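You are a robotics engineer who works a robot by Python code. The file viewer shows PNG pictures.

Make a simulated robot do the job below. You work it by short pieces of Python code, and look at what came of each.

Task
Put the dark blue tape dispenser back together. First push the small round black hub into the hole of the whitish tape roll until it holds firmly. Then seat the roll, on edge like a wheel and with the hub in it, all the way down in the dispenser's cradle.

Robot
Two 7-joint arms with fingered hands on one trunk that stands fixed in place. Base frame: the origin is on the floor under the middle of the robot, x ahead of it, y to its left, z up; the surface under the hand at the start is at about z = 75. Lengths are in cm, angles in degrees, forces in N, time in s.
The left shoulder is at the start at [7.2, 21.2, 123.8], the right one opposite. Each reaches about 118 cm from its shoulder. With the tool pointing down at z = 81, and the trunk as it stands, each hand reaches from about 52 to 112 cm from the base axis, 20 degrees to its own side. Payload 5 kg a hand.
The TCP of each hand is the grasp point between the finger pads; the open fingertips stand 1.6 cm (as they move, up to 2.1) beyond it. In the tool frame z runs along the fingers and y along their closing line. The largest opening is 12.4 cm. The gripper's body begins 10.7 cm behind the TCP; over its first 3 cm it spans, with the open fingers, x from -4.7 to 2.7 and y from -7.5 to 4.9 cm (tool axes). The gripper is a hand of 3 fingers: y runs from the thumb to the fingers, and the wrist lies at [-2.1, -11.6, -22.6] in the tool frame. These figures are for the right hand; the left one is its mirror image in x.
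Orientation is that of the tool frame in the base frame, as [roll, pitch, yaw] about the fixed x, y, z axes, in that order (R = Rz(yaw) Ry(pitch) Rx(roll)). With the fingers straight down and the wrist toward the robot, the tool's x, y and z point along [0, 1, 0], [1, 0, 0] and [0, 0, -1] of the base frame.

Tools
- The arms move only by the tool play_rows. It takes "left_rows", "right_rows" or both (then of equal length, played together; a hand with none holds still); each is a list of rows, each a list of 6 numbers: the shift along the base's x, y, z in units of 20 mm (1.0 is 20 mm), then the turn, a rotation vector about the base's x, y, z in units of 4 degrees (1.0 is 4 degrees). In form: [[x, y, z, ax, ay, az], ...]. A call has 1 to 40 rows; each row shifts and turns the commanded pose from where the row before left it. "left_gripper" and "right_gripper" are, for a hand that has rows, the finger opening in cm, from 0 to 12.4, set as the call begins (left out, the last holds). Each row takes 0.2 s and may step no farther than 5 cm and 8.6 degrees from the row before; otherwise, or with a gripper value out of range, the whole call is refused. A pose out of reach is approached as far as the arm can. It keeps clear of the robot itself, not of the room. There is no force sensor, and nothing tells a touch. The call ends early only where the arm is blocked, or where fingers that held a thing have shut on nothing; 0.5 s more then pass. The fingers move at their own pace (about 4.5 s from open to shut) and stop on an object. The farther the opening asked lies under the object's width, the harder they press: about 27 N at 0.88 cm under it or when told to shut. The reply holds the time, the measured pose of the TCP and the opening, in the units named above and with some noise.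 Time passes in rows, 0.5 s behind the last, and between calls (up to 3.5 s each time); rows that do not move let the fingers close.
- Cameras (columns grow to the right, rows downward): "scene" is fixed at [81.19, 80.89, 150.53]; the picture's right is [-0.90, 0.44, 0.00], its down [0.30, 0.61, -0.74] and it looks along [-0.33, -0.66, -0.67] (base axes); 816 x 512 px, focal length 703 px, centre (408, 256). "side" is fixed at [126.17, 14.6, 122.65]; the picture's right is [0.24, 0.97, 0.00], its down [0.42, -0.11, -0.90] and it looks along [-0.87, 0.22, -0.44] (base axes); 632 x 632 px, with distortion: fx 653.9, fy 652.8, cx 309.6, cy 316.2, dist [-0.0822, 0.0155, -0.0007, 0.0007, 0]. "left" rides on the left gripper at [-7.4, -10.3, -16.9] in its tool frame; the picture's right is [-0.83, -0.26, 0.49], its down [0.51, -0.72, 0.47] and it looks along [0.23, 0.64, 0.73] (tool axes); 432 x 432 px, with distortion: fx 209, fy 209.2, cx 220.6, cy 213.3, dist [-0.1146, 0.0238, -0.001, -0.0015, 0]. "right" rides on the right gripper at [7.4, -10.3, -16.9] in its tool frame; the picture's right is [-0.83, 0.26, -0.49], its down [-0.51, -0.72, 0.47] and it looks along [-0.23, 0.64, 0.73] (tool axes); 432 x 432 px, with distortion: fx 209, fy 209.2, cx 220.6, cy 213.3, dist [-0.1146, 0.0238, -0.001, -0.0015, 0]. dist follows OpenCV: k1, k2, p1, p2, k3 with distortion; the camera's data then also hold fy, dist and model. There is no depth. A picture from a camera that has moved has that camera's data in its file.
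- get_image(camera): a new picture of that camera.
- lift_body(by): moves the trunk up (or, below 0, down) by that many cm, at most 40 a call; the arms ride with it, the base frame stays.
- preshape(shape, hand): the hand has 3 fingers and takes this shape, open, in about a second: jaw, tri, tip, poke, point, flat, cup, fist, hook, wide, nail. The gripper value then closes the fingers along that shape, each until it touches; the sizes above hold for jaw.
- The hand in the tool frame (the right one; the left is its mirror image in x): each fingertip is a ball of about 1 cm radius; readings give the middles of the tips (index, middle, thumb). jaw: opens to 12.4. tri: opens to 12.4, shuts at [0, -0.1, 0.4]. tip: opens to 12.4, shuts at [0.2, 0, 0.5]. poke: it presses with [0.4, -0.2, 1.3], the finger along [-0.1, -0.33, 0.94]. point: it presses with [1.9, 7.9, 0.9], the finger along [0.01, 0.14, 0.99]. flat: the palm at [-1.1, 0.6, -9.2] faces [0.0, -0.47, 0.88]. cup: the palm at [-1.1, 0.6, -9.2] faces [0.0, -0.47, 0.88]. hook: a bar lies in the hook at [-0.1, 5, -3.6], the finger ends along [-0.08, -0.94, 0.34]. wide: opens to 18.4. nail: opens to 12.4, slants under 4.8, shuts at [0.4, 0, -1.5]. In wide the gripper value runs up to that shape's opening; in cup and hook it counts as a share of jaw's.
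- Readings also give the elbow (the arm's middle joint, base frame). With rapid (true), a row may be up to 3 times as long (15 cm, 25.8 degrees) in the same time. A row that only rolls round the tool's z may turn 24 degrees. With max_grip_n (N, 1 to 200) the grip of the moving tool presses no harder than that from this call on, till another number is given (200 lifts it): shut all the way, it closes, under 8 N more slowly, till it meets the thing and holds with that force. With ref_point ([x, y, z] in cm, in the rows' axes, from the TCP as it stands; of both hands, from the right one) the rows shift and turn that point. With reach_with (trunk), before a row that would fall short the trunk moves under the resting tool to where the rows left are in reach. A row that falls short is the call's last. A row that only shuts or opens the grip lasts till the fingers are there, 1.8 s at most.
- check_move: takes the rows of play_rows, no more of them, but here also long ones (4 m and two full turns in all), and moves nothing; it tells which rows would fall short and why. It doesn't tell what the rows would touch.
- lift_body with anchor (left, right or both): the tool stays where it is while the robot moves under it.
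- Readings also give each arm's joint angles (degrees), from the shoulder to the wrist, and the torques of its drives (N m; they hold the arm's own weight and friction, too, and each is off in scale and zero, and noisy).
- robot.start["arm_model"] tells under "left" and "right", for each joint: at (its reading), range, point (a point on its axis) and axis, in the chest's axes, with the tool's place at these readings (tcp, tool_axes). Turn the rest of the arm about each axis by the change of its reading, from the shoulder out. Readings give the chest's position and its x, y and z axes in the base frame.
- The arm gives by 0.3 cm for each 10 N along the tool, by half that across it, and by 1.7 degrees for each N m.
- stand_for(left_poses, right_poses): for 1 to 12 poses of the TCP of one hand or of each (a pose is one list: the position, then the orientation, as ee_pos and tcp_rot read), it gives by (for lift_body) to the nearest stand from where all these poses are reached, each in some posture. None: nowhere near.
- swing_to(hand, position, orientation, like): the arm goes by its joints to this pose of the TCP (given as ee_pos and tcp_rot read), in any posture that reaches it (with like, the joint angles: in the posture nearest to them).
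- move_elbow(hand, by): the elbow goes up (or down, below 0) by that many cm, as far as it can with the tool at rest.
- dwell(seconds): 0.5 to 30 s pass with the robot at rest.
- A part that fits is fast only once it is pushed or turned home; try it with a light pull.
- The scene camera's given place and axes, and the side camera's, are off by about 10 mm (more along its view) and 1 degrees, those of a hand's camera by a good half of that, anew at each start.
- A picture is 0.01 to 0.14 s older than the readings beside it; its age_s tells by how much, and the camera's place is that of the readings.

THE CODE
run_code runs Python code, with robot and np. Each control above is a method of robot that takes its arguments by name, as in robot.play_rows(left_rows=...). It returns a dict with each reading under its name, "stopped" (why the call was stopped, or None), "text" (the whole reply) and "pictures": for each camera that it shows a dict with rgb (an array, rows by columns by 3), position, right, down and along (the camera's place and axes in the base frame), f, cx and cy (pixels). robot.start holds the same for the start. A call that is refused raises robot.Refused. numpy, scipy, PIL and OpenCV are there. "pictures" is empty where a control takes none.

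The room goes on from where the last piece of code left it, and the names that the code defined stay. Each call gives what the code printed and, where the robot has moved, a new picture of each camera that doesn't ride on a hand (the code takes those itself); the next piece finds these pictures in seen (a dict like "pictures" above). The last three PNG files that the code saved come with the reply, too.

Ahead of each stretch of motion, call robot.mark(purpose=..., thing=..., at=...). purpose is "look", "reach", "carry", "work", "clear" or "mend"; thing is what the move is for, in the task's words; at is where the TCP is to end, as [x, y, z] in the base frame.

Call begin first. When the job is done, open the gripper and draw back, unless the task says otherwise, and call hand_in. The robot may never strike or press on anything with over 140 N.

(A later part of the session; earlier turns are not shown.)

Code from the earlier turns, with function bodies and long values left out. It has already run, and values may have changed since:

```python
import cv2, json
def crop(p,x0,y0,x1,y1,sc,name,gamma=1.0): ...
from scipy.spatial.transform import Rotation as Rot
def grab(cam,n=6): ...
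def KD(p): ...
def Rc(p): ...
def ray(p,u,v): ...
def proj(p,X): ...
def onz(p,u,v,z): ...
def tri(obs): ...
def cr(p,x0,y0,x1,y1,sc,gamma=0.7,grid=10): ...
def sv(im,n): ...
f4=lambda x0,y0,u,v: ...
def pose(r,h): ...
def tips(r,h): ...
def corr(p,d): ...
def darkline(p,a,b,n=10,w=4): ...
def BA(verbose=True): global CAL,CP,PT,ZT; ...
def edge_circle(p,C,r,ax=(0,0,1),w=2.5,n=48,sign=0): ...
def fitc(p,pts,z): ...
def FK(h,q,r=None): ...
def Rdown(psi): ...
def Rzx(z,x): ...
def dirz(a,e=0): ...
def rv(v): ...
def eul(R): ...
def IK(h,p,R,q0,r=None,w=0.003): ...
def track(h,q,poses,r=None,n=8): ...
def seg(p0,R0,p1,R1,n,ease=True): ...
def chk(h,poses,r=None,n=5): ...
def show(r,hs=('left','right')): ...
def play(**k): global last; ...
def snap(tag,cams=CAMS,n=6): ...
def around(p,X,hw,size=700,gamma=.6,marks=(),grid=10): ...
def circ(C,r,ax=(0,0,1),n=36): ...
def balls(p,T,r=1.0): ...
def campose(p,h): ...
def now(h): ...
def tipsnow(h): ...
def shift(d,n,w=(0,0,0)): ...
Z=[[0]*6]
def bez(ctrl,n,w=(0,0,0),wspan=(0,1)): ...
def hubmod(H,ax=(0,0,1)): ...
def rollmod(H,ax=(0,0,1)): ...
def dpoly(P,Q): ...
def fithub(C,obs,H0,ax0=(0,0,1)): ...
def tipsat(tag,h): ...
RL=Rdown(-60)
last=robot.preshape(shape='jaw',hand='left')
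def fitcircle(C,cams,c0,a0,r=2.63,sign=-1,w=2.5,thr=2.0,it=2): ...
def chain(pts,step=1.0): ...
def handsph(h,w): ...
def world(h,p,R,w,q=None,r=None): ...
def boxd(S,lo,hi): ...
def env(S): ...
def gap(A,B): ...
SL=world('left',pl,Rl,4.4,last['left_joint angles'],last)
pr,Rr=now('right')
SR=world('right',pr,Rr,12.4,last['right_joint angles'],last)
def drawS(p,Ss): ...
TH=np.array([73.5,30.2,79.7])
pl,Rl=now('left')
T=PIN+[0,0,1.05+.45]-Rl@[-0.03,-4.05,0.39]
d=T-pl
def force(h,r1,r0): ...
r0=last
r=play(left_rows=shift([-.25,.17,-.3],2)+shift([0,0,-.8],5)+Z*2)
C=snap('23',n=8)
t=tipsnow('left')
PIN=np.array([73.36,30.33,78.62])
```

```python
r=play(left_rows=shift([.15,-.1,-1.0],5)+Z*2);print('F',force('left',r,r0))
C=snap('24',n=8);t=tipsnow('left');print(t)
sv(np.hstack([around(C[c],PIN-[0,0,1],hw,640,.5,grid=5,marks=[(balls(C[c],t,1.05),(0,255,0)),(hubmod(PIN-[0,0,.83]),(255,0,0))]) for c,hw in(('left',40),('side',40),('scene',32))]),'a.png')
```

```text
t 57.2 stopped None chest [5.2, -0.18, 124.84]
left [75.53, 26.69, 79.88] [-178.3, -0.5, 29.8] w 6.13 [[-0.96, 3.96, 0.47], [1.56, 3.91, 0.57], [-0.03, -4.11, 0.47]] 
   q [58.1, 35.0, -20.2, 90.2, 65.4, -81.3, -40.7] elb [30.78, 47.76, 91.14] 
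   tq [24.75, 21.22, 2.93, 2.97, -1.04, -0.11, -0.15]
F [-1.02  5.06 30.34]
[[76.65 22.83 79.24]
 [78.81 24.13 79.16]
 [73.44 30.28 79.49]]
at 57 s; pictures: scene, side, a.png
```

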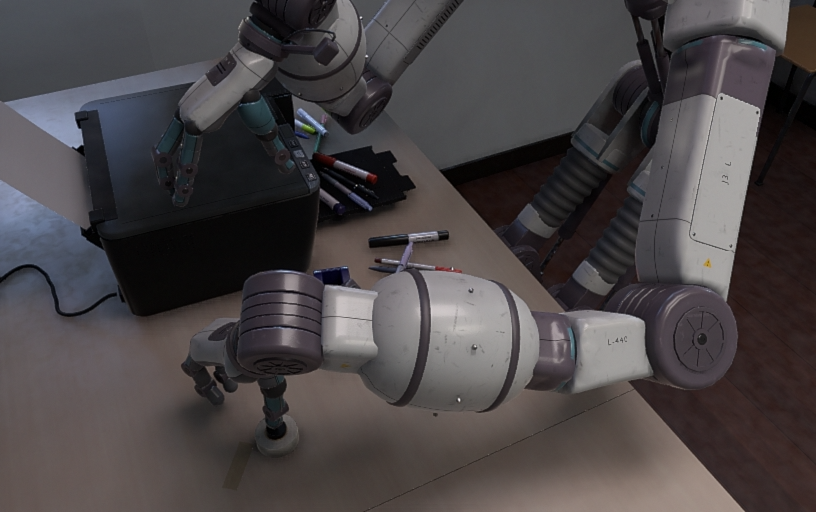

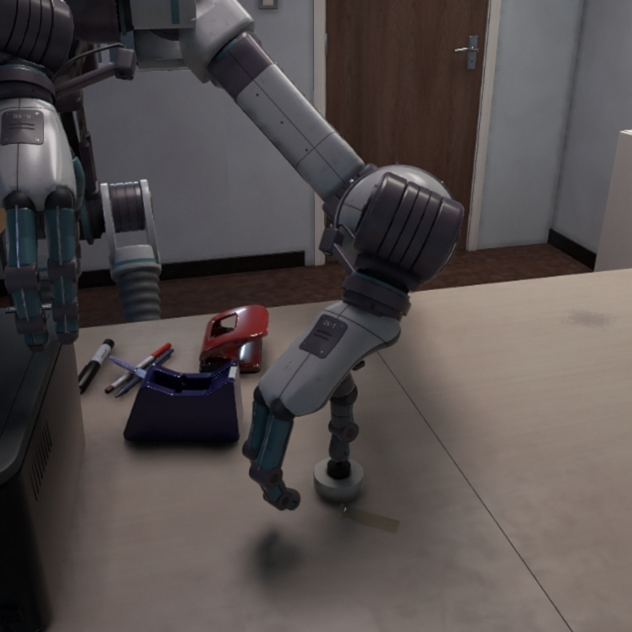

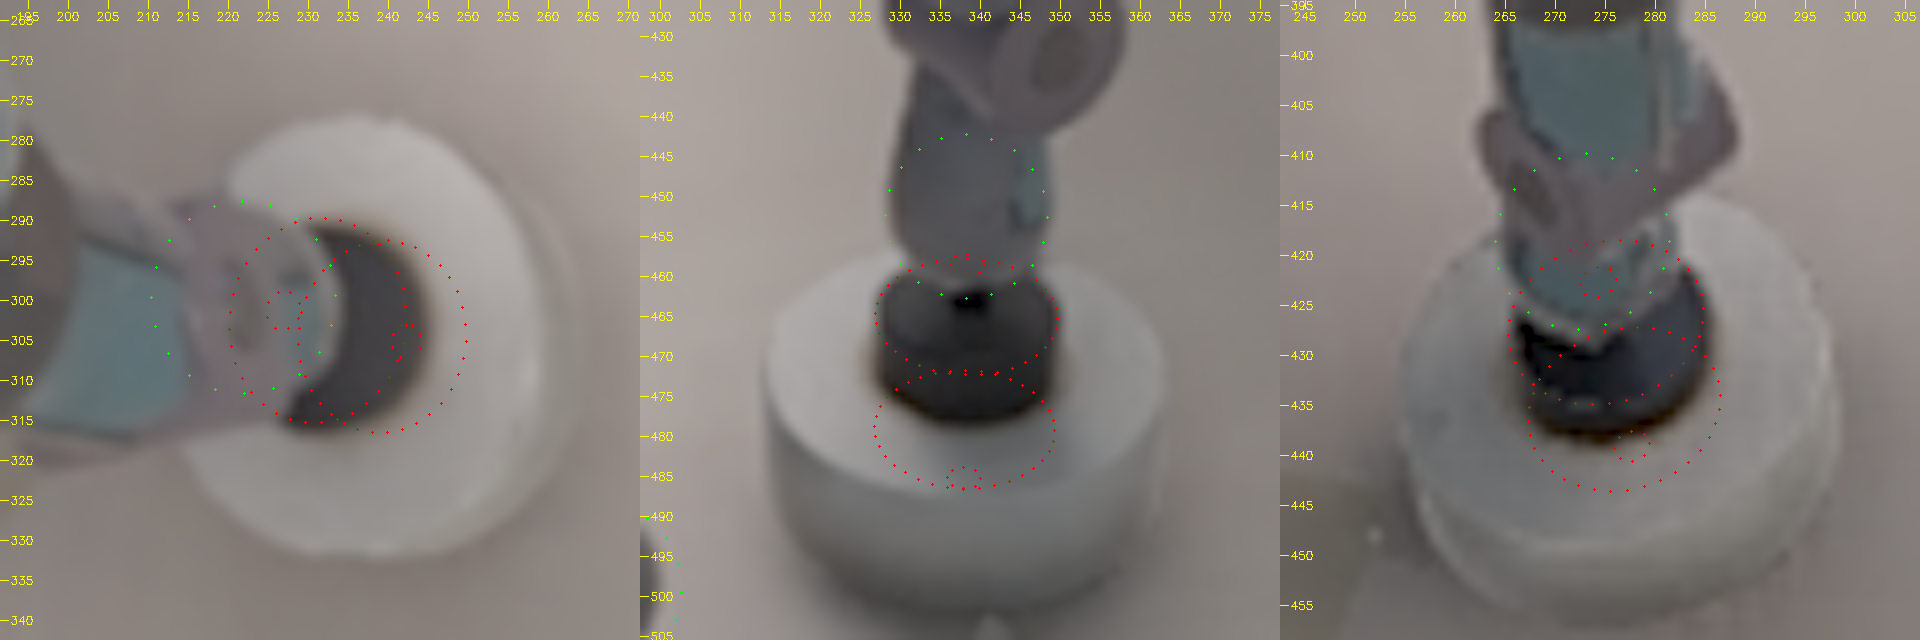

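```python
ROLL,_=fitcircle(C,['left','side','scene'],[73.33,30.33,77.0],[0,0,1])
T=ROLL-RL@[0.36,0.0,0];T[2]=76.70;cmd=np.array([75.45,26.73,78.41]);mid=np.array([75.4,26.8,80.6]);d=T-mid
robot.mark(purpose='mend',thing='tape roll',at=list(T.round(1)))
r=play(left_rows=shift(mid-cmd,5)+bez([[0,0,0],d*[.7,.7,0]+[0,0,.6],d*[1,1,0]+[0,0,.3],d],9))
pl,Rl=now('left');t=tipsnow('left');print(pl,T,t,np.linalg.norm((t-ROLL)[:,:2],axis=1))
C=snap('25',n=8)
sv(np.hstack([around(C[c],ROLL,hw,640,.5,grid=5,marks=[(rollmod(ROLL),(0,255,0))]) for c,hw in(('left',40),('side',40),('scene',32))]),'a.png')
```

```text
circle [73.32 30.37 76.93] [-0.0, 0.009, 1.0] {'left': 61, 'side': 63, 'scene': 65} [-1.1  -0.09 -0.27  0.22 -0.1   0.74]
t 60.5 stopped None chest [5.54, 0.14, 124.79]
left [73.16, 30.15, 76.62] [-179.9, -0.2, 29.7] w 5.99 [[-0.96, 3.96, 0.47], [1.56, 3.91, 0.57], [0.0, -4.1, 0.23]] 
   q [52.2, 37.2, -16.3, 90.9, 68.2, -78.9, -45.4] elb [26.73, 49.24, 90.28] 
   tq [44.37, 29.74, 14.63, 12.77, 0.28, 1.17, 0.06]
[73.1  30.14 76.62] [73.01 30.19 76.7 ] [[74.22 26.22 76.15]
 [76.39 27.51 76.05]
 [71.07 33.7  76.4 ]] [4.25 4.19 4.02]
at 61 s; pictures: scene, side, a.png
```

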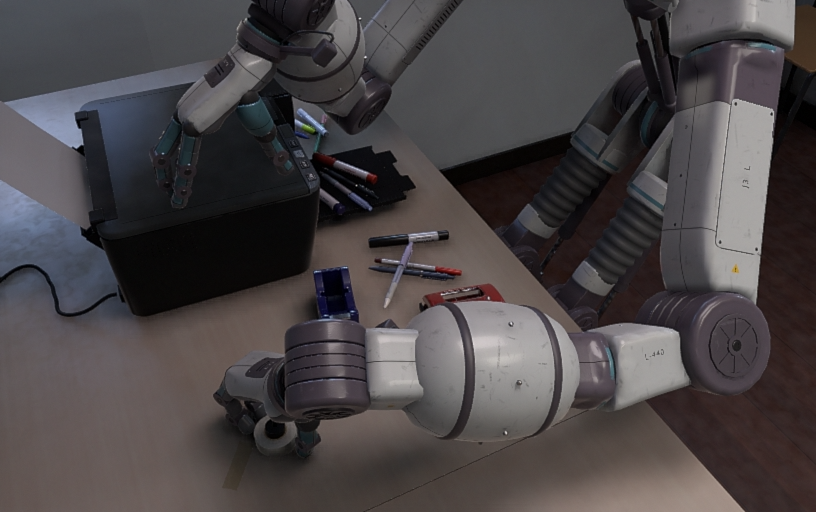

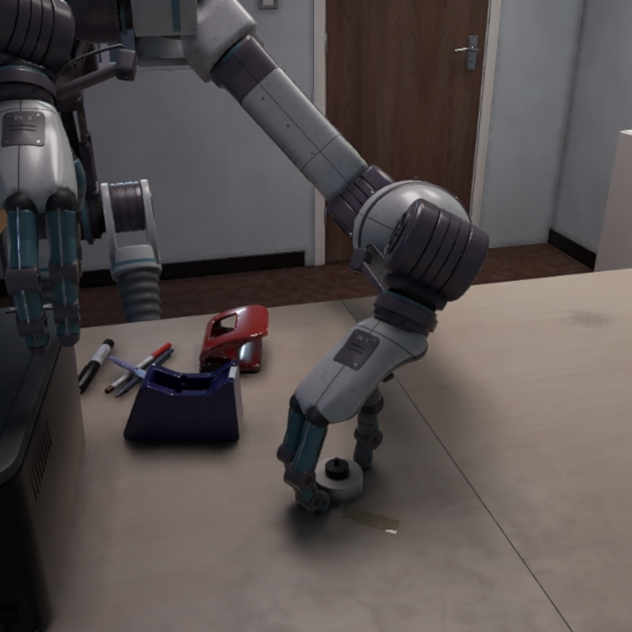

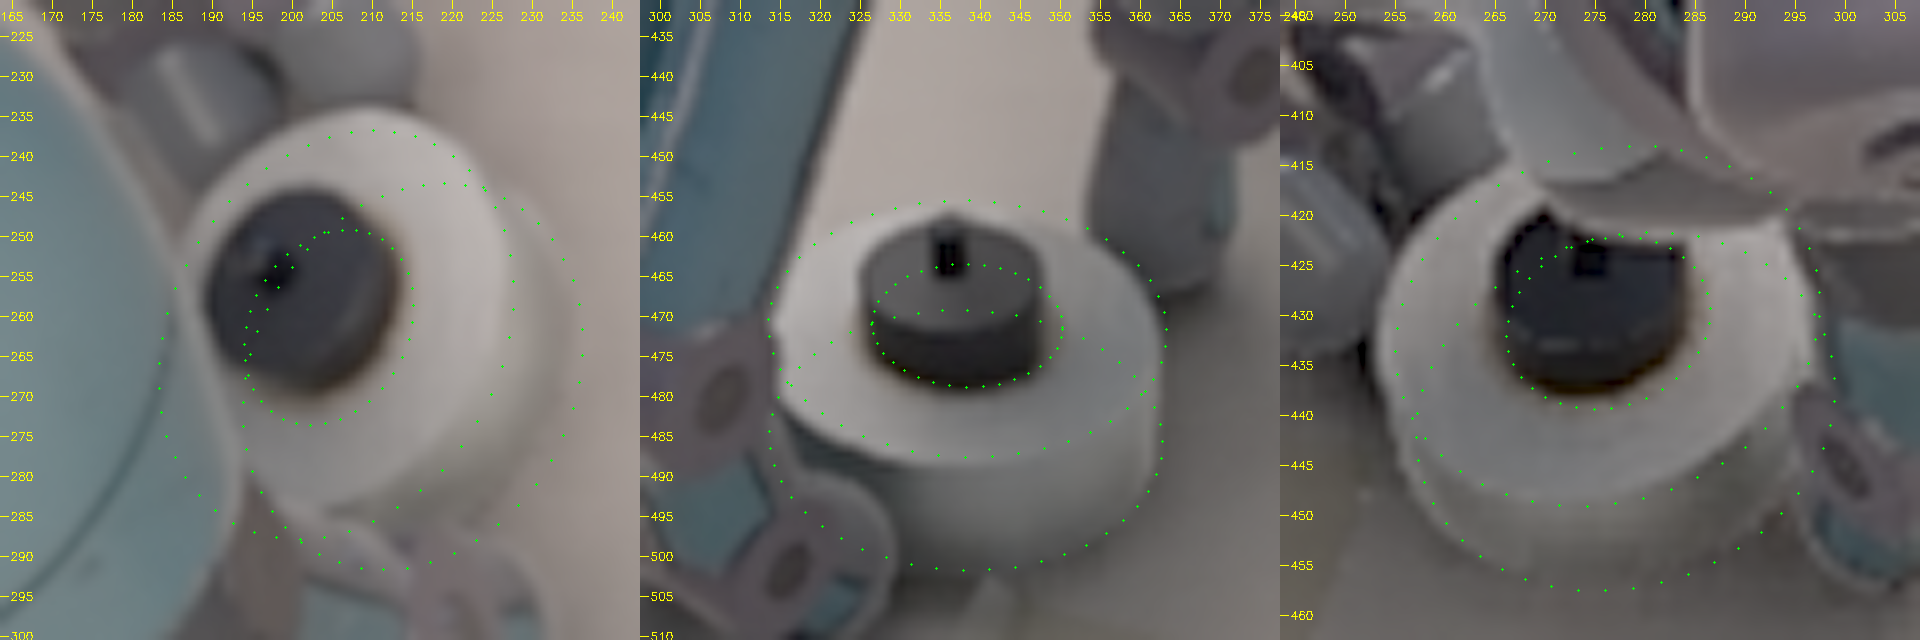

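```python
r=play(left_rows=[[.14,-.09,0.01,0,0,0]]+Z*4,left_gripper=4.0)
r=play(left_rows=shift([0,0,1.6],8))
C=snap('26',n=12);pl,Rl=now('left');print(pl)
R2=np.array([73.5,30.2,78.5])
sv(np.hstack([around(C[c],R2,hw,640,.5,grid=5) for c,hw in(('left',30),('side',42),('scene',32))]),'a.png')
```

```text
t 62.0 stopped None chest [5.55, 0.14, 124.79]
left [73.4, 29.95, 76.61] [-179.9, -0.2, 29.7] w 4.39 [[-0.91, 3.14, 0.53], [1.55, 3.11, 0.41], [0.01, -3.3, 0.3]] 
   q [52.6, 37.0, -16.6, 90.4, 68.0, -78.9, -45.4] elb [27.1, 49.12, 90.2] 
   tq [45.72, 28.27, 14.58, 12.61, 0.22, 1.0, 0.26]
t 64.1 stopped None chest [5.55, 0.14, 124.79]
left [73.48, 30.0, 78.25] [-179.9, -0.2, 29.7] w 4.36 [[-0.91, 3.14, 0.53], [1.55, 3.11, 0.41], [0.04, -3.44, 0.36]] 
   q [53.3, 37.4, -16.4, 91.5, 68.4, -80.0, -44.2] elb [27.54, 49.41, 90.69] 
   tq [46.52, 27.54, 14.24, 12.31, 0.17, 1.09, 0.09]
[73.39 29.92 78.11]
at 64 s; pictures: scene, side, a.png
```

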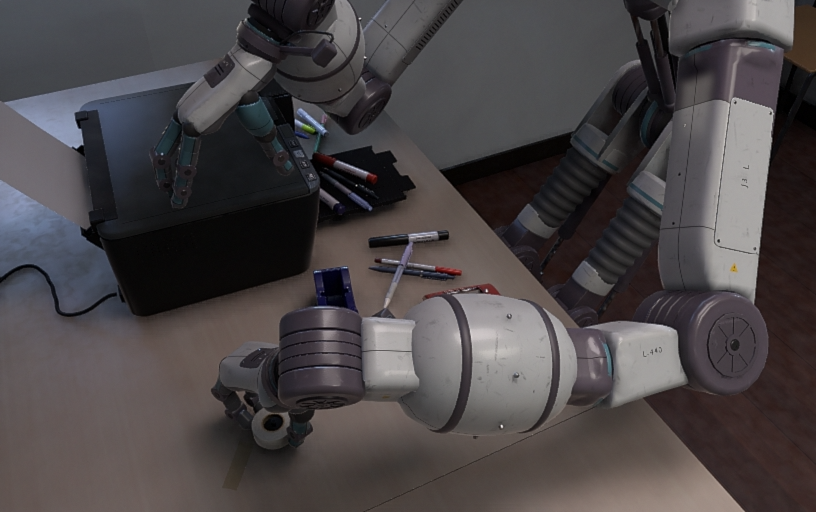

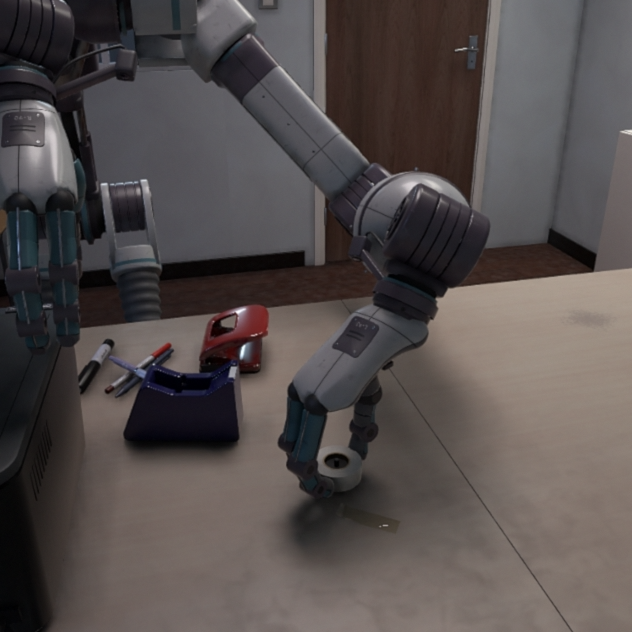

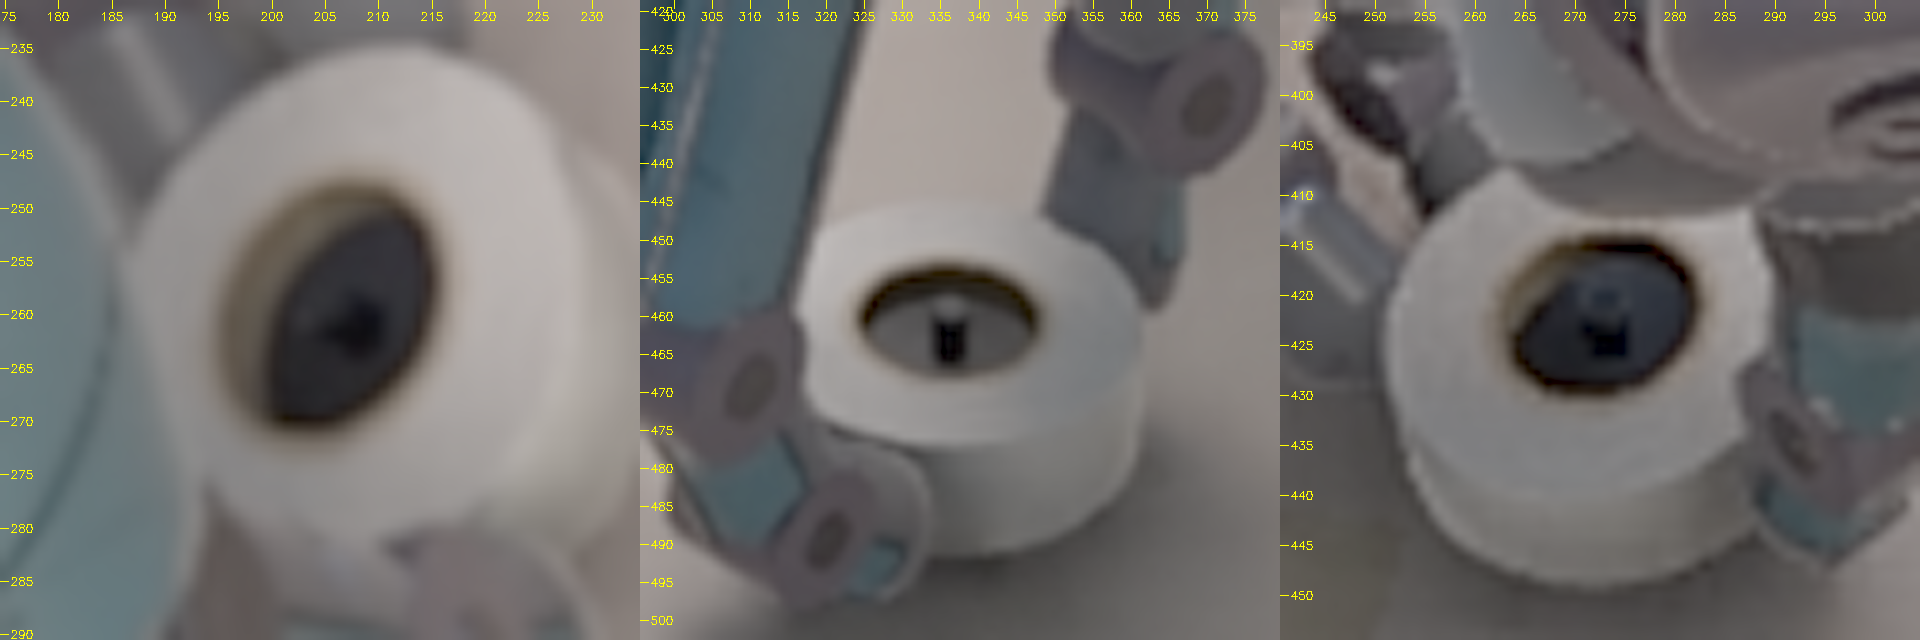

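```python
r=play(left_rows=shift([0,0.02,1.65],8))
C=snap('27',n=12);pl,Rl=now('left');print(pl)
R2=np.array([73.5,30.2,78.5])
sv(np.hstack([around(C[c],R2,hw,640,.5,grid=5) for c,hw in(('left',40),('side',45),('scene',32))]),'a.png')
```

```text
t 66.0 stopped None chest [5.54, 0.14, 124.79]
left [73.52, 29.98, 79.91] [-179.9, -0.2, 29.7] w 4.39 [[-0.86, 3.12, 0.53], [1.55, 3.11, 0.41], [0.04, -3.44, 0.36]] 
   q [54.1, 37.8, -16.2, 92.5, 68.8, -81.2, -43.1] elb [27.52, 49.43, 91.13] 
   tq [46.54, 29.16, 14.47, 13.13, 0.24, 0.96, 0.21]
[73.28 30.02 79.93]
at 66 s; pictures: scene, side, a.png
```

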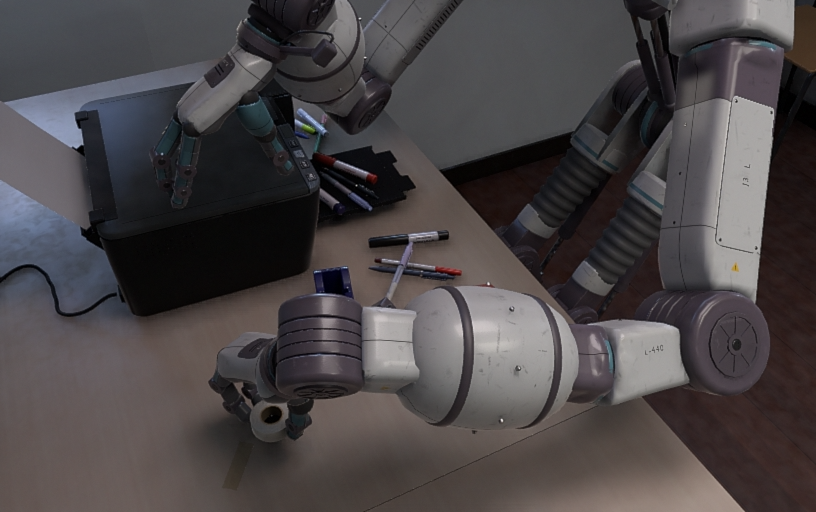

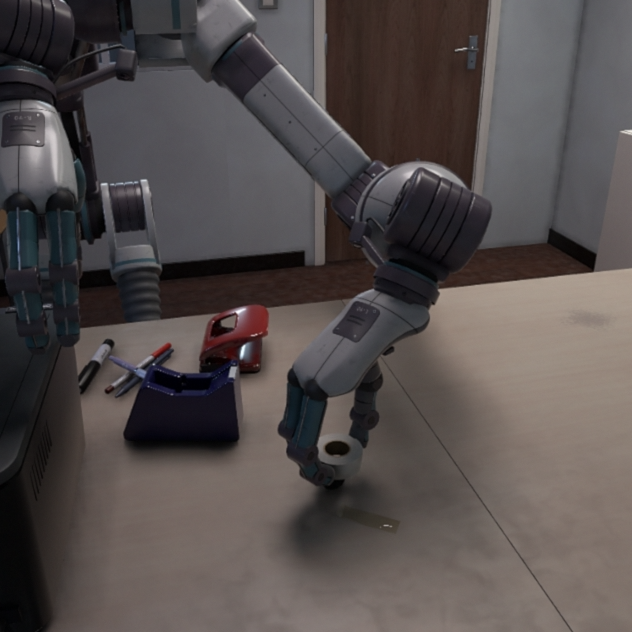

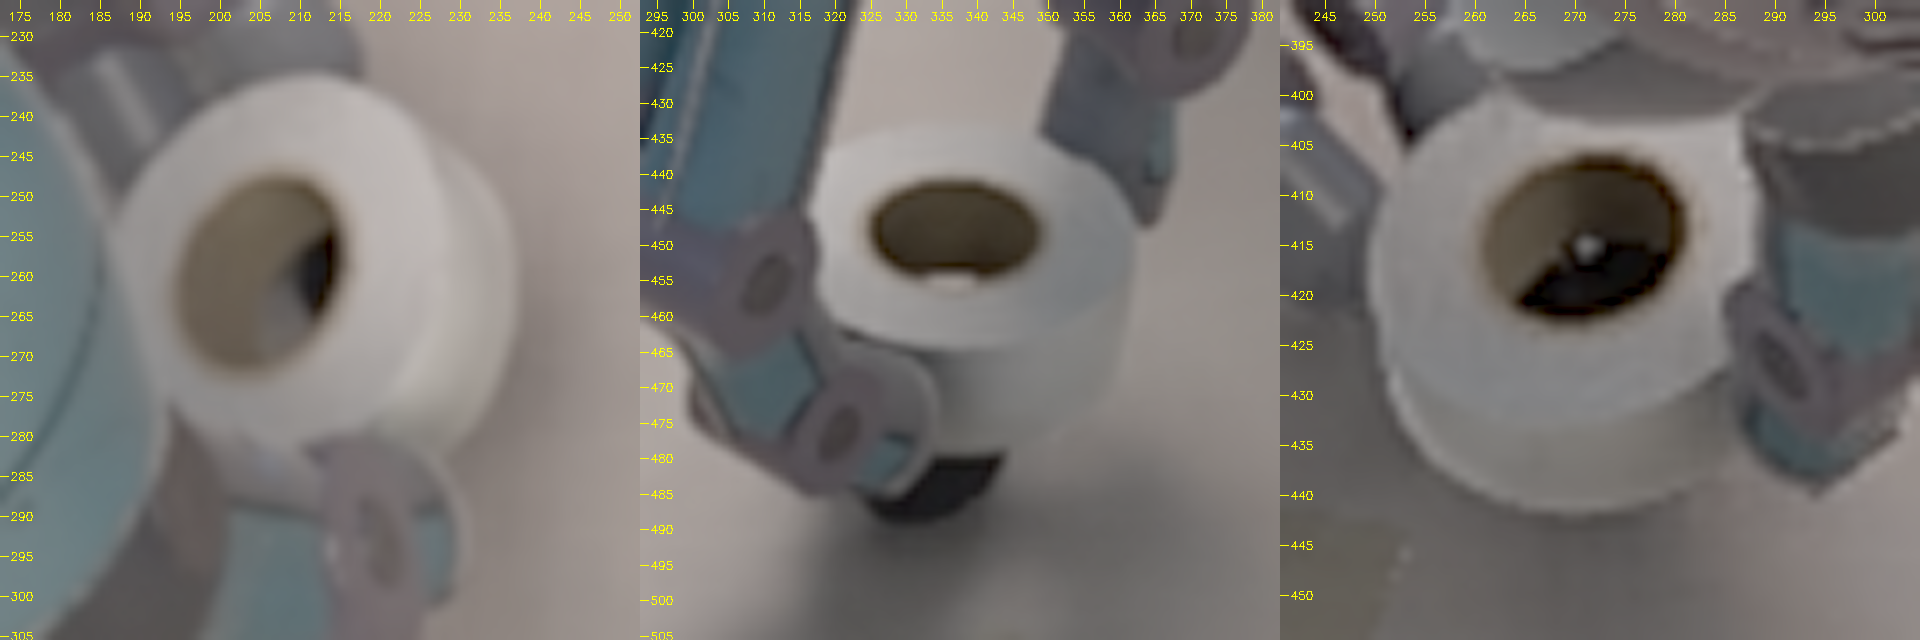

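```python
d=np.array([-7.5,6.3,-3.22])
robot.mark(purpose='mend',thing='tape roll',at=list((pl+d).round(1)))
r=play(left_rows=bez([[0,0,0],[0,-.8,3],d*[1,1,0]+[0,0,3],d],14))
C=snap('28',n=10);pl,Rl=now('left');print(pl)
X=np.array([71,30,76.3])
sv(np.hstack([around(C[c],X,hw,640,.6,grid=10) for c,hw in(('right',60),('side',80),('scene',70))]),'a.png')
```

```text
t 69.3 stopped None chest [5.54, 0.14, 124.79]
left [65.98, 36.15, 76.72] [-179.9, -0.2, 29.7] w 4.39 [[-0.93, 3.06, 0.47], [1.55, 3.11, 0.41], [0.04, -3.44, 0.36]] 
   q [41.3, 44.6, -9.1, 98.5, 73.8, -78.0, -47.1] elb [18.95, 54.24, 91.19] 
   tq [37.32, 37.35, 15.38, 11.75, 0.14, 1.07, 0.26]
[65.79 36.23 76.58]
at 69 s; pictures: scene, side, a.png
```

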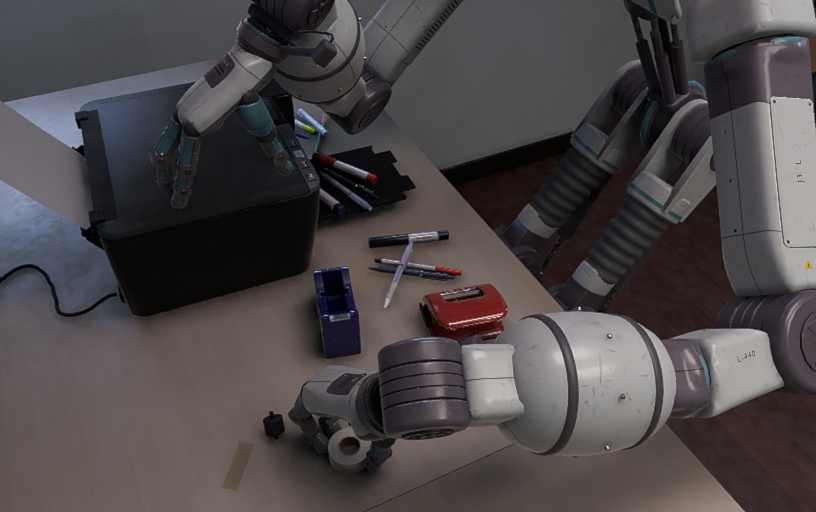

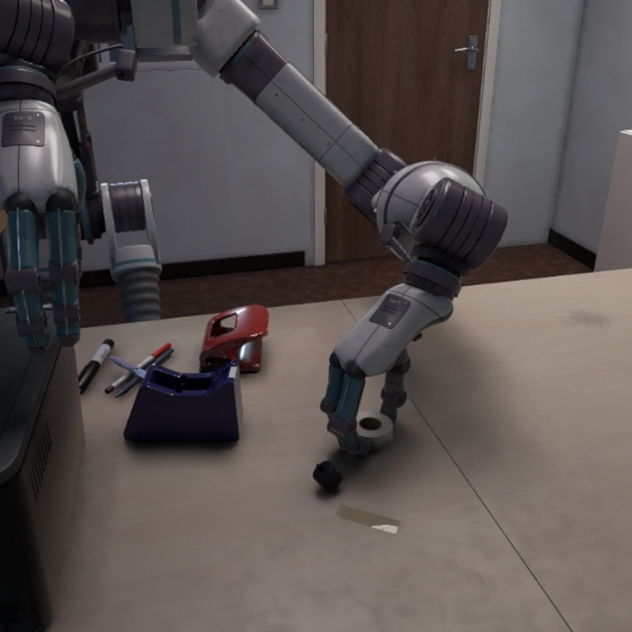

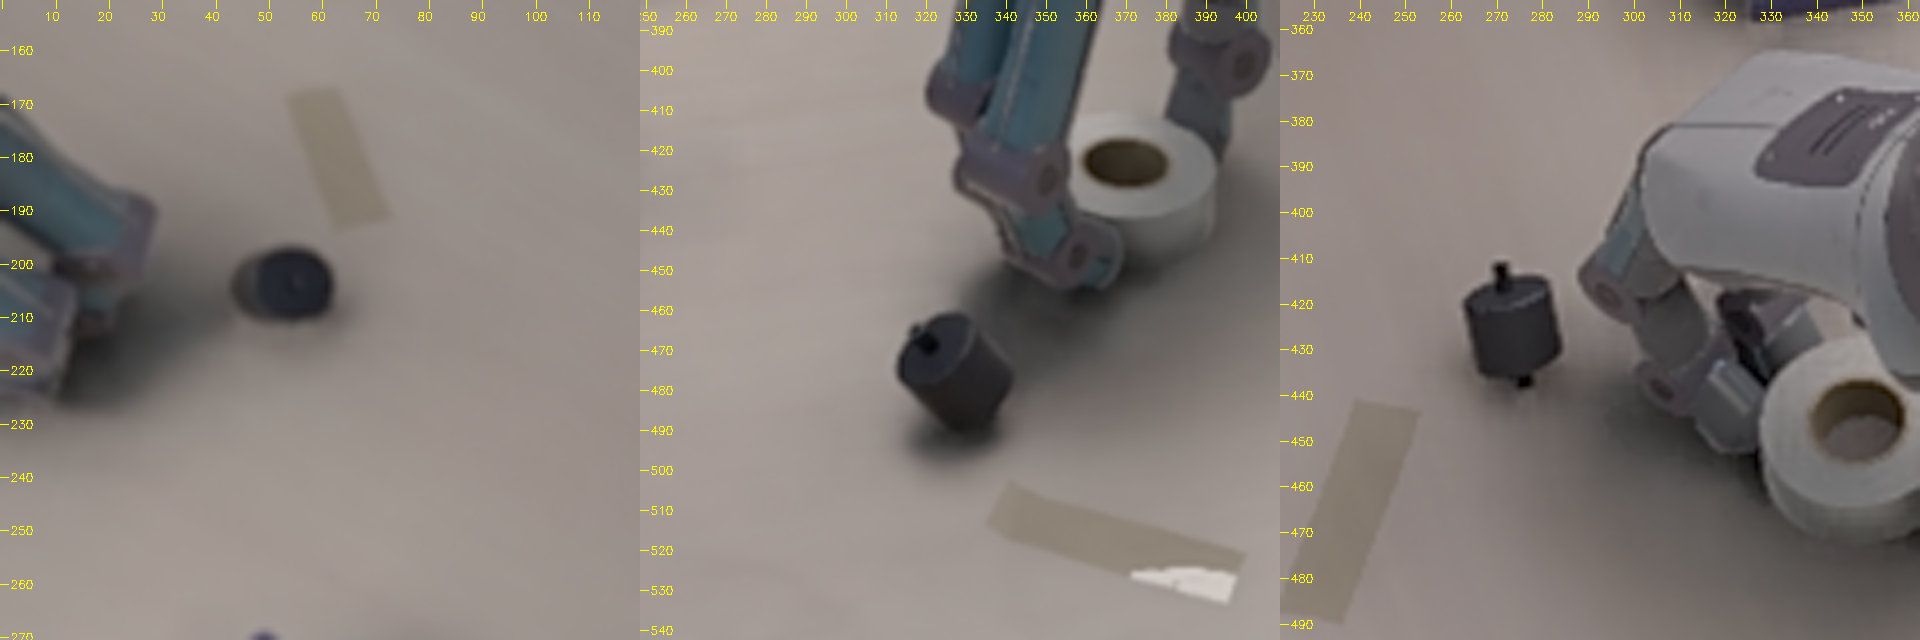

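```python
sv(np.hstack([around(C[c],[73.6,29,76.5],hw,640,.45,grid=5) for c,hw in(('right',18),('side',22),('scene',20))]),'a.png')
Pt=tri([(C['side'],317.3,464.8),(C['scene'],270.8,411.5)]);Pb=onz(C['scene'],276,437.7,75.2);print(Pt,Pb);ah=Pt[0]-Pb;print(np.linalg.norm(ah));ah/=np.linalg.norm(ah);print(ah,np.degrees(np.arccos(ah[2])))
az=np.degrees(np.arctan2(-ah[1],-ah[0]));print(az);u=dirz(az)
Rp=Rdown(az-90)@rv([0,-45,0]);HC=(Pt[0]+Pb)/2
T=HC+u*5+[0,0,7]
track('left',last['left_joint angles'],[(T,Rp),(HC-u,Rp)],last)
robot.mark(purpose='mend',thing='black hub',at=list(HC.round(1)))
r=play(left_rows=Z,left_gripper=6.0)
pl,Rl=now('left');d=T-pl;w=np.degrees(Rot.from_matrix(Rp@Rl.T).as_rotvec())
rows=bez([[0,0,0],[0,0,6],[d[0]*.3,d[1]*.3,7],d],15,w,(.15,1));print(robot.check_move(left_rows=rows)['text'])
r=play(left_rows=rows,left_gripper=9)
last=robot.preshape(shape='tip',hand='left');show(last,['left'])
C=snap('29',n=10)
sv(np.hstack([around(C[c],HC,hw,640,.45,grid=5,marks=[(hubmod(HC+.95*ah,ah),(255,0,0))]) for c,hw in(('left',22),('side',22),('right',18))]),'b.png')
```

```text
(array([73.15, 28.12, 78.08]), [0.02, 0.02]) [73.5  30.14 75.2 ]
3.5352131548185115
[-0.1  -0.57  0.81] 35.477642570509765
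80.07356855888733
left [74.19 34.05 83.64] [ 45.  35.   2.  88.  80. -74.   3.] err 0.00 elbow [23. 49. 88.] wrist [66. 53. 98.]
left [73.16 28.14 76.64] [ 41.  31.  -1.  88.  76. -68.   2.] err 0.00 elbow [21. 46. 85.] wrist [65. 47. 91.]
t 70.7 stopped None chest [5.54, 0.14, 124.79]
left [65.99, 36.16, 76.75] [-179.9, -0.2, 29.7] w 5.9 [[-0.94, 4.01, 0.53], [1.48, 3.86, 0.43], [0.02, -4.12, 0.39]] 
   q [41.3, 44.6, -9.1, 98.6, 73.8, -78.0, -47.1] elb [18.95, 54.24, 91.19] 
   tq [35.93, 38.54, 15.85, 11.65, 0.07, 1.05, 0.1]
every row is in reach
left fingertips at the last pose, as now bent (base frame): [[78.1, 32.3, 83.9], [78.3, 34.0, 82.2], [70.3, 34.4, 83.4]]
t 74.1 stopped None chest [5.55, 0.13, 124.75]
left [74.45, 34.01, 83.76] [-180.0, 45.1, 79.9] w 8.97 [[-0.89, 5.41, 0.52], [1.62, 5.5, 0.53], [-0.07, -5.58, 0.44]] 
   q [46.0, 35.1, 1.6, 86.8, 79.8, -74.4, 3.1] elb [23.2, 48.75, 88.18] 
   tq [41.02, 34.54, 13.64, 14.61, 0.46, 1.43, -0.05]
t 75.0 stopped None chest [5.55, 0.14, 124.75]
left [74.43, 34.01, 83.76] [180.0, 44.9, 79.8] w 12.11 [[-0.14, 7.05, 0.3], [1.31, -0.39, -5.38], [0.03, -7.19, 0.2]] 
   q [45.9, 35.1, 1.7, 86.9, 79.7, -74.3, 3.0] elb [23.17, 48.96, 87.8] 
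   tq [41.49, 34.95, 12.14, 14.0, 0.58, 1.51, 0.15]
at 75 s; pictures: scene, side, a.png, b.png
```

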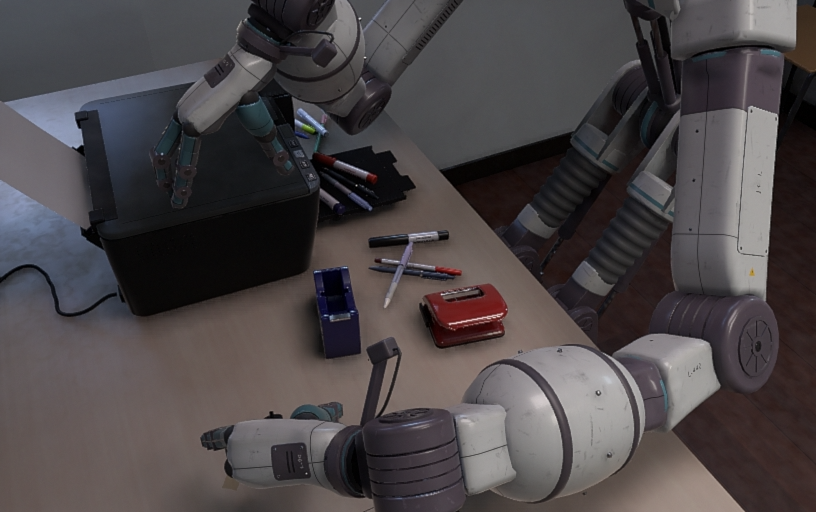

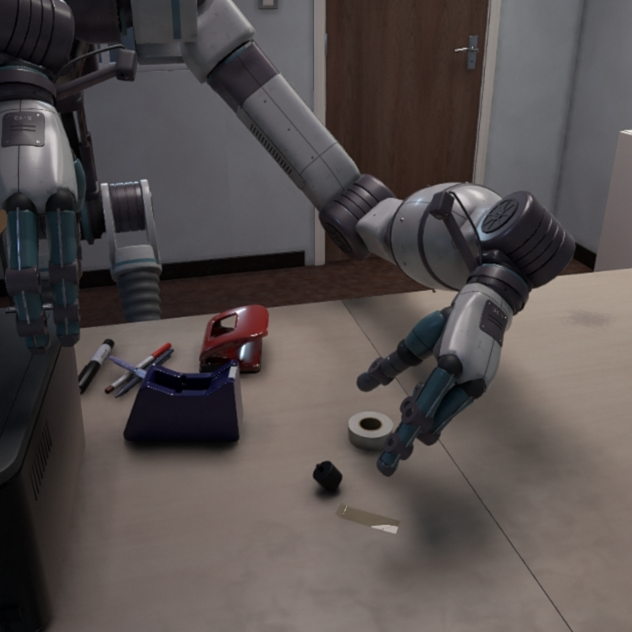

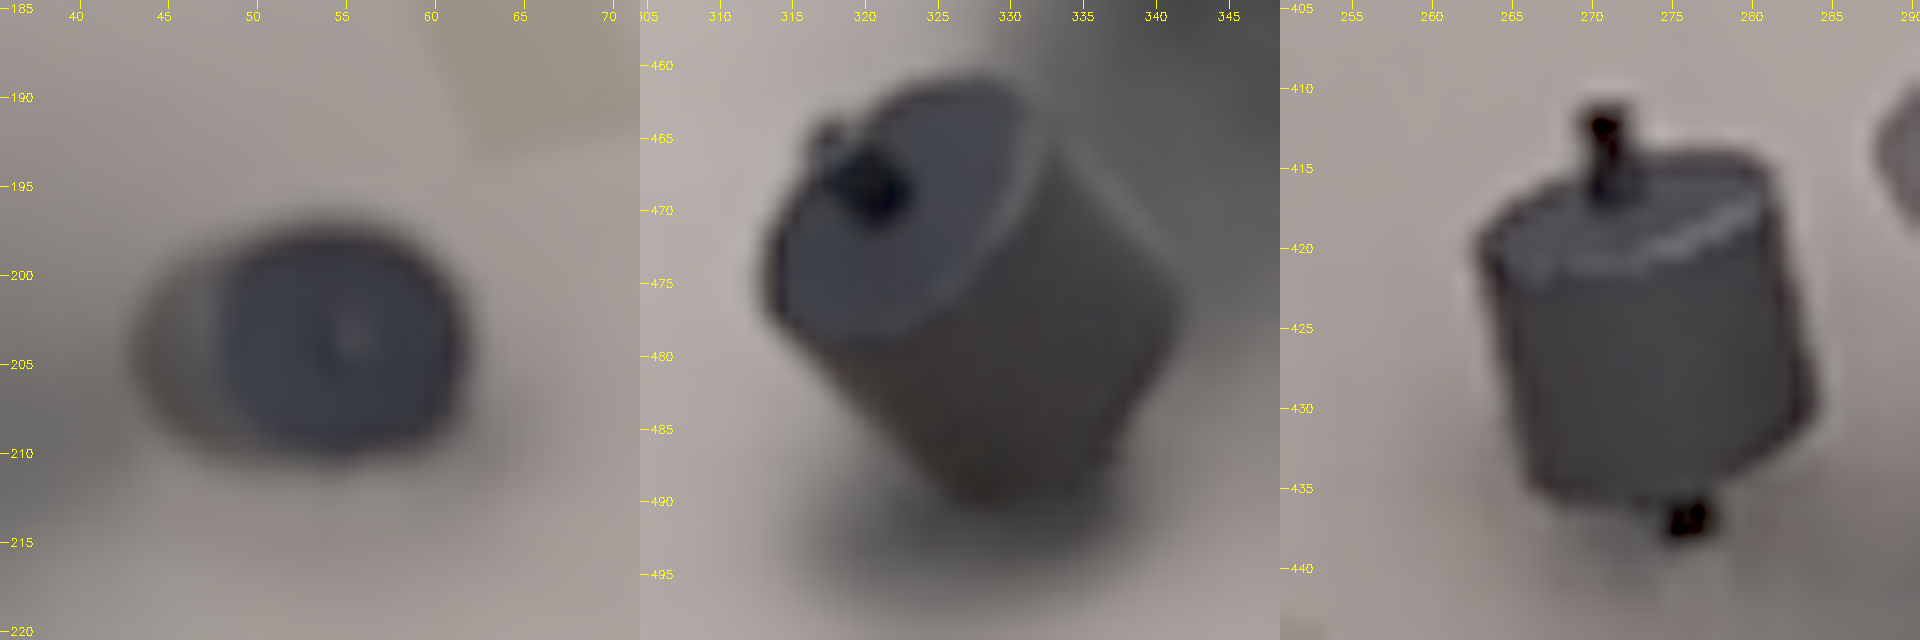

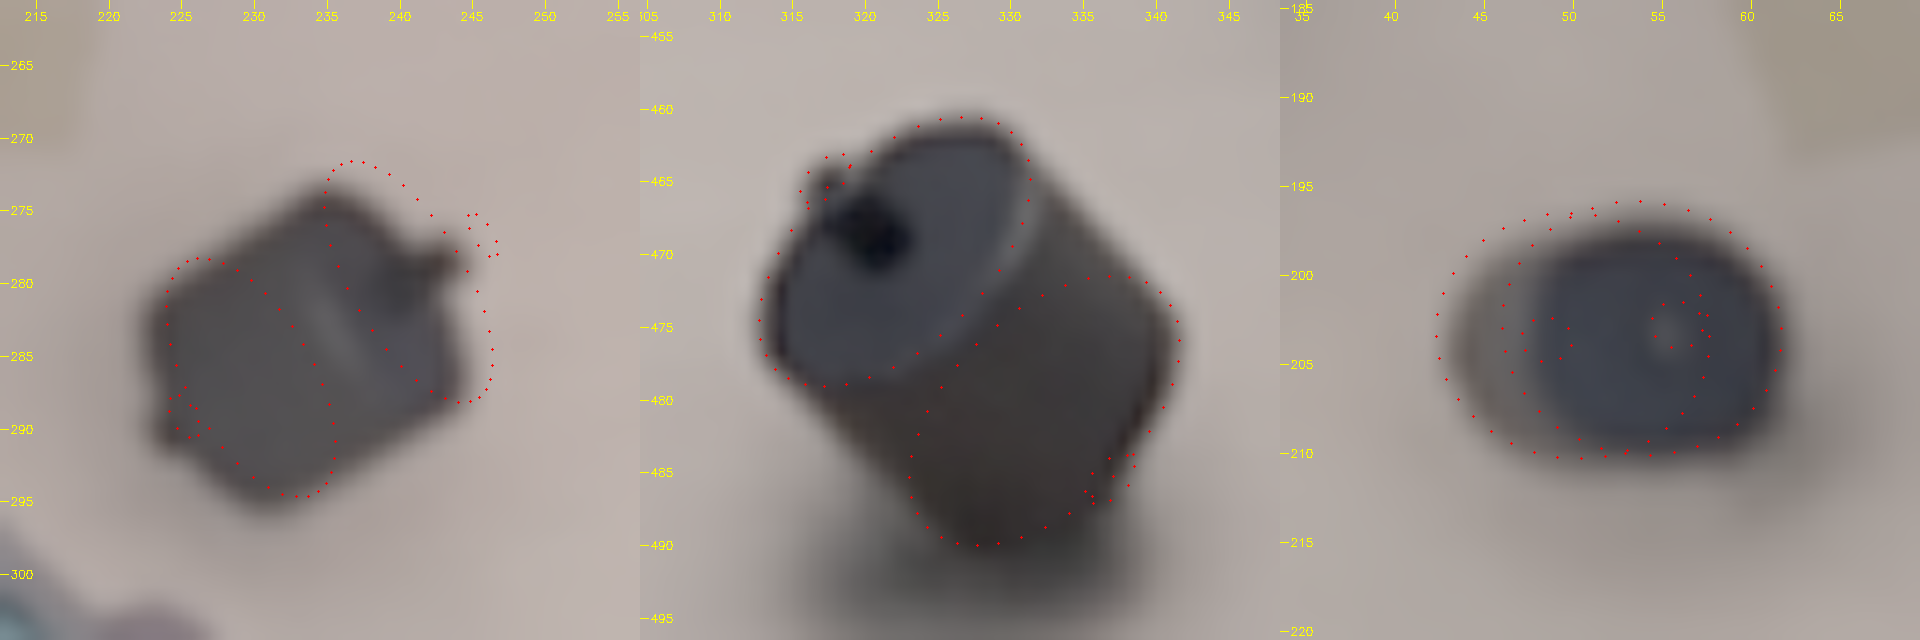

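```python
f=-u;th=np.radians(35.5);n=-np.cos(th)*f+np.sin(th)*np.array([0,0,1]);Q=HC-.95*ah-1.18*n
M0=HC+.25*ah+1.21*n;k=np.cross([0,0,1],f);M1=Q+rv(k*27)@(M0-Q);print(Q,M0,M1)
bt=np.array([-0.07,0.0,0.45]);T=M0-0.5*f-Rp@bt
pl,Rl=now('left');pl=(pl+pose(last,'left')[0]-[.15,0,0])/2;d=T-pl
r=play(left_rows=bez([[0,0,0],d*.4+[0,0,1],d-f*1.5,d],18),left_gripper=1.55)
C=snap('30',n=8);t=tipsnow('left');print((t-HC)@np.c_[ah,Rp[:,1],n])
sv(np.hstack([around(C[c],HC,hw,640,.5,grid=5,marks=[(hubmod(HC+.95*ah,ah),(255,0,0)),(balls(C[c],t),(0,255,0))]) for c,hw in(('left',36),('side',40),('right',30))]),'b.png')
```

```text
[73.26 28.73 75.18] [73.47 29.96 77.55] [73.26 28.76 77.86]
t 78.9 stopped None chest [5.55, 0.14, 124.75]
left [73.81, 30.78, 77.6] [180.0, 44.9, 79.8] w 1.36 [[-0.27, 1.81, 0.65], [1.25, -0.38, -5.68], [-0.04, -1.89, 0.37]] 
   q [43.0, 31.9, -0.1, 86.1, 77.5, -70.1, 0.3] elb [21.6, 46.54, 85.9] 
   tq [40.53, 32.91, 12.63, 14.89, 0.61, 1.28, 0.14]
[[-0.01  1.84  1.39]
 [-0.47 -0.34  7.88]
 [-0.2  -1.86  1.7 ]]
at 79 s; pictures: scene, side, b.png
```

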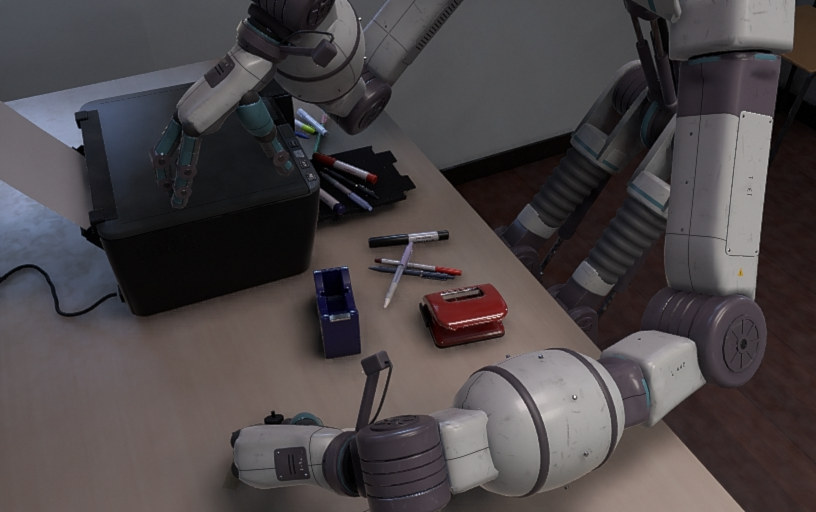

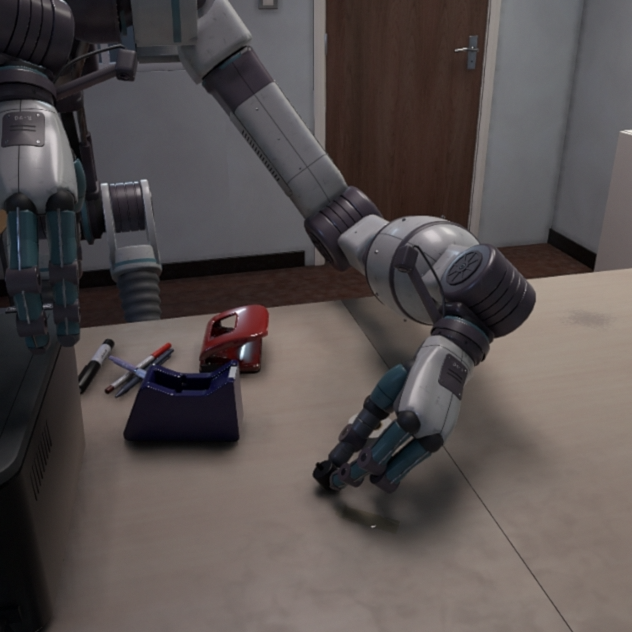

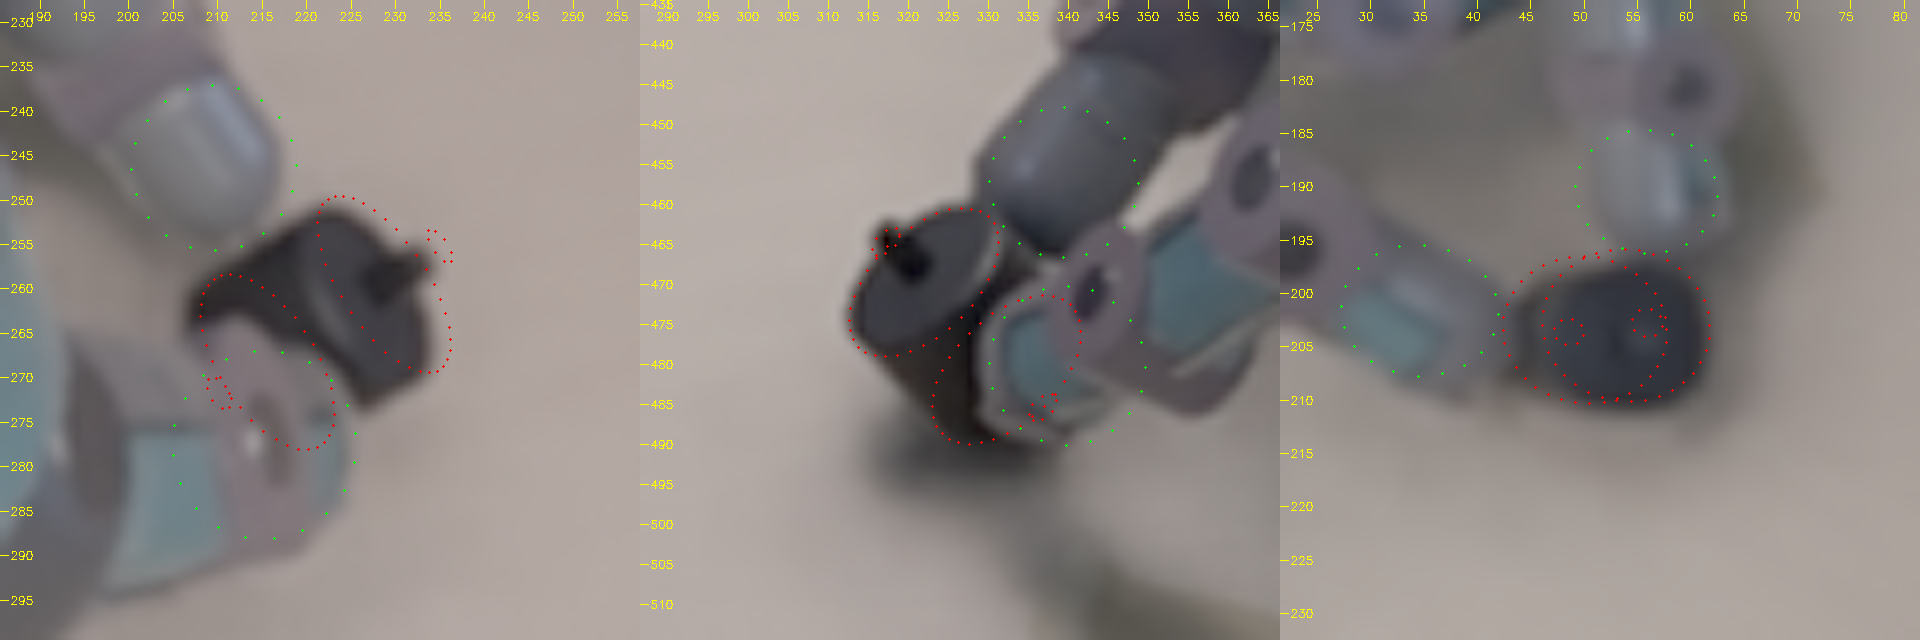

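```python
r=play(left_rows=bez([[0,0,0],f*.6+[0,0,.45],f*1.5+[0,0,.5]],6))
C=snap('31',n=10);t=tipsnow('left');print(t)
X=Q+f+[0,0,1.1]
sv(np.hstack([around(C[c],X,hw,480,.5,grid=5) for c,hw in(('left',28),('side',28),('right',22),('scene',22))]),'b.png')
```

```text
t 80.4 stopped None chest [5.56, 0.13, 124.75]
left [73.46, 29.16, 78.32] [180.0, 44.9, 79.9] w 1.36 [[-0.27, 1.81, 0.65], [1.25, -0.38, -5.68], [-0.04, -1.89, 0.37]] 
   q [42.6, 31.6, -0.6, 88.2, 76.5, -69.8, 2.4] elb [21.67, 46.25, 85.5] 
   tq [39.73, 31.16, 12.11, 14.72, 0.56, 1.28, 0.16]
[[74.93 28.3  78.03]
 [73.75 34.16 81.42]
 [71.35 29.3  78.06]]
at 80 s; pictures: scene, side, b.png
```

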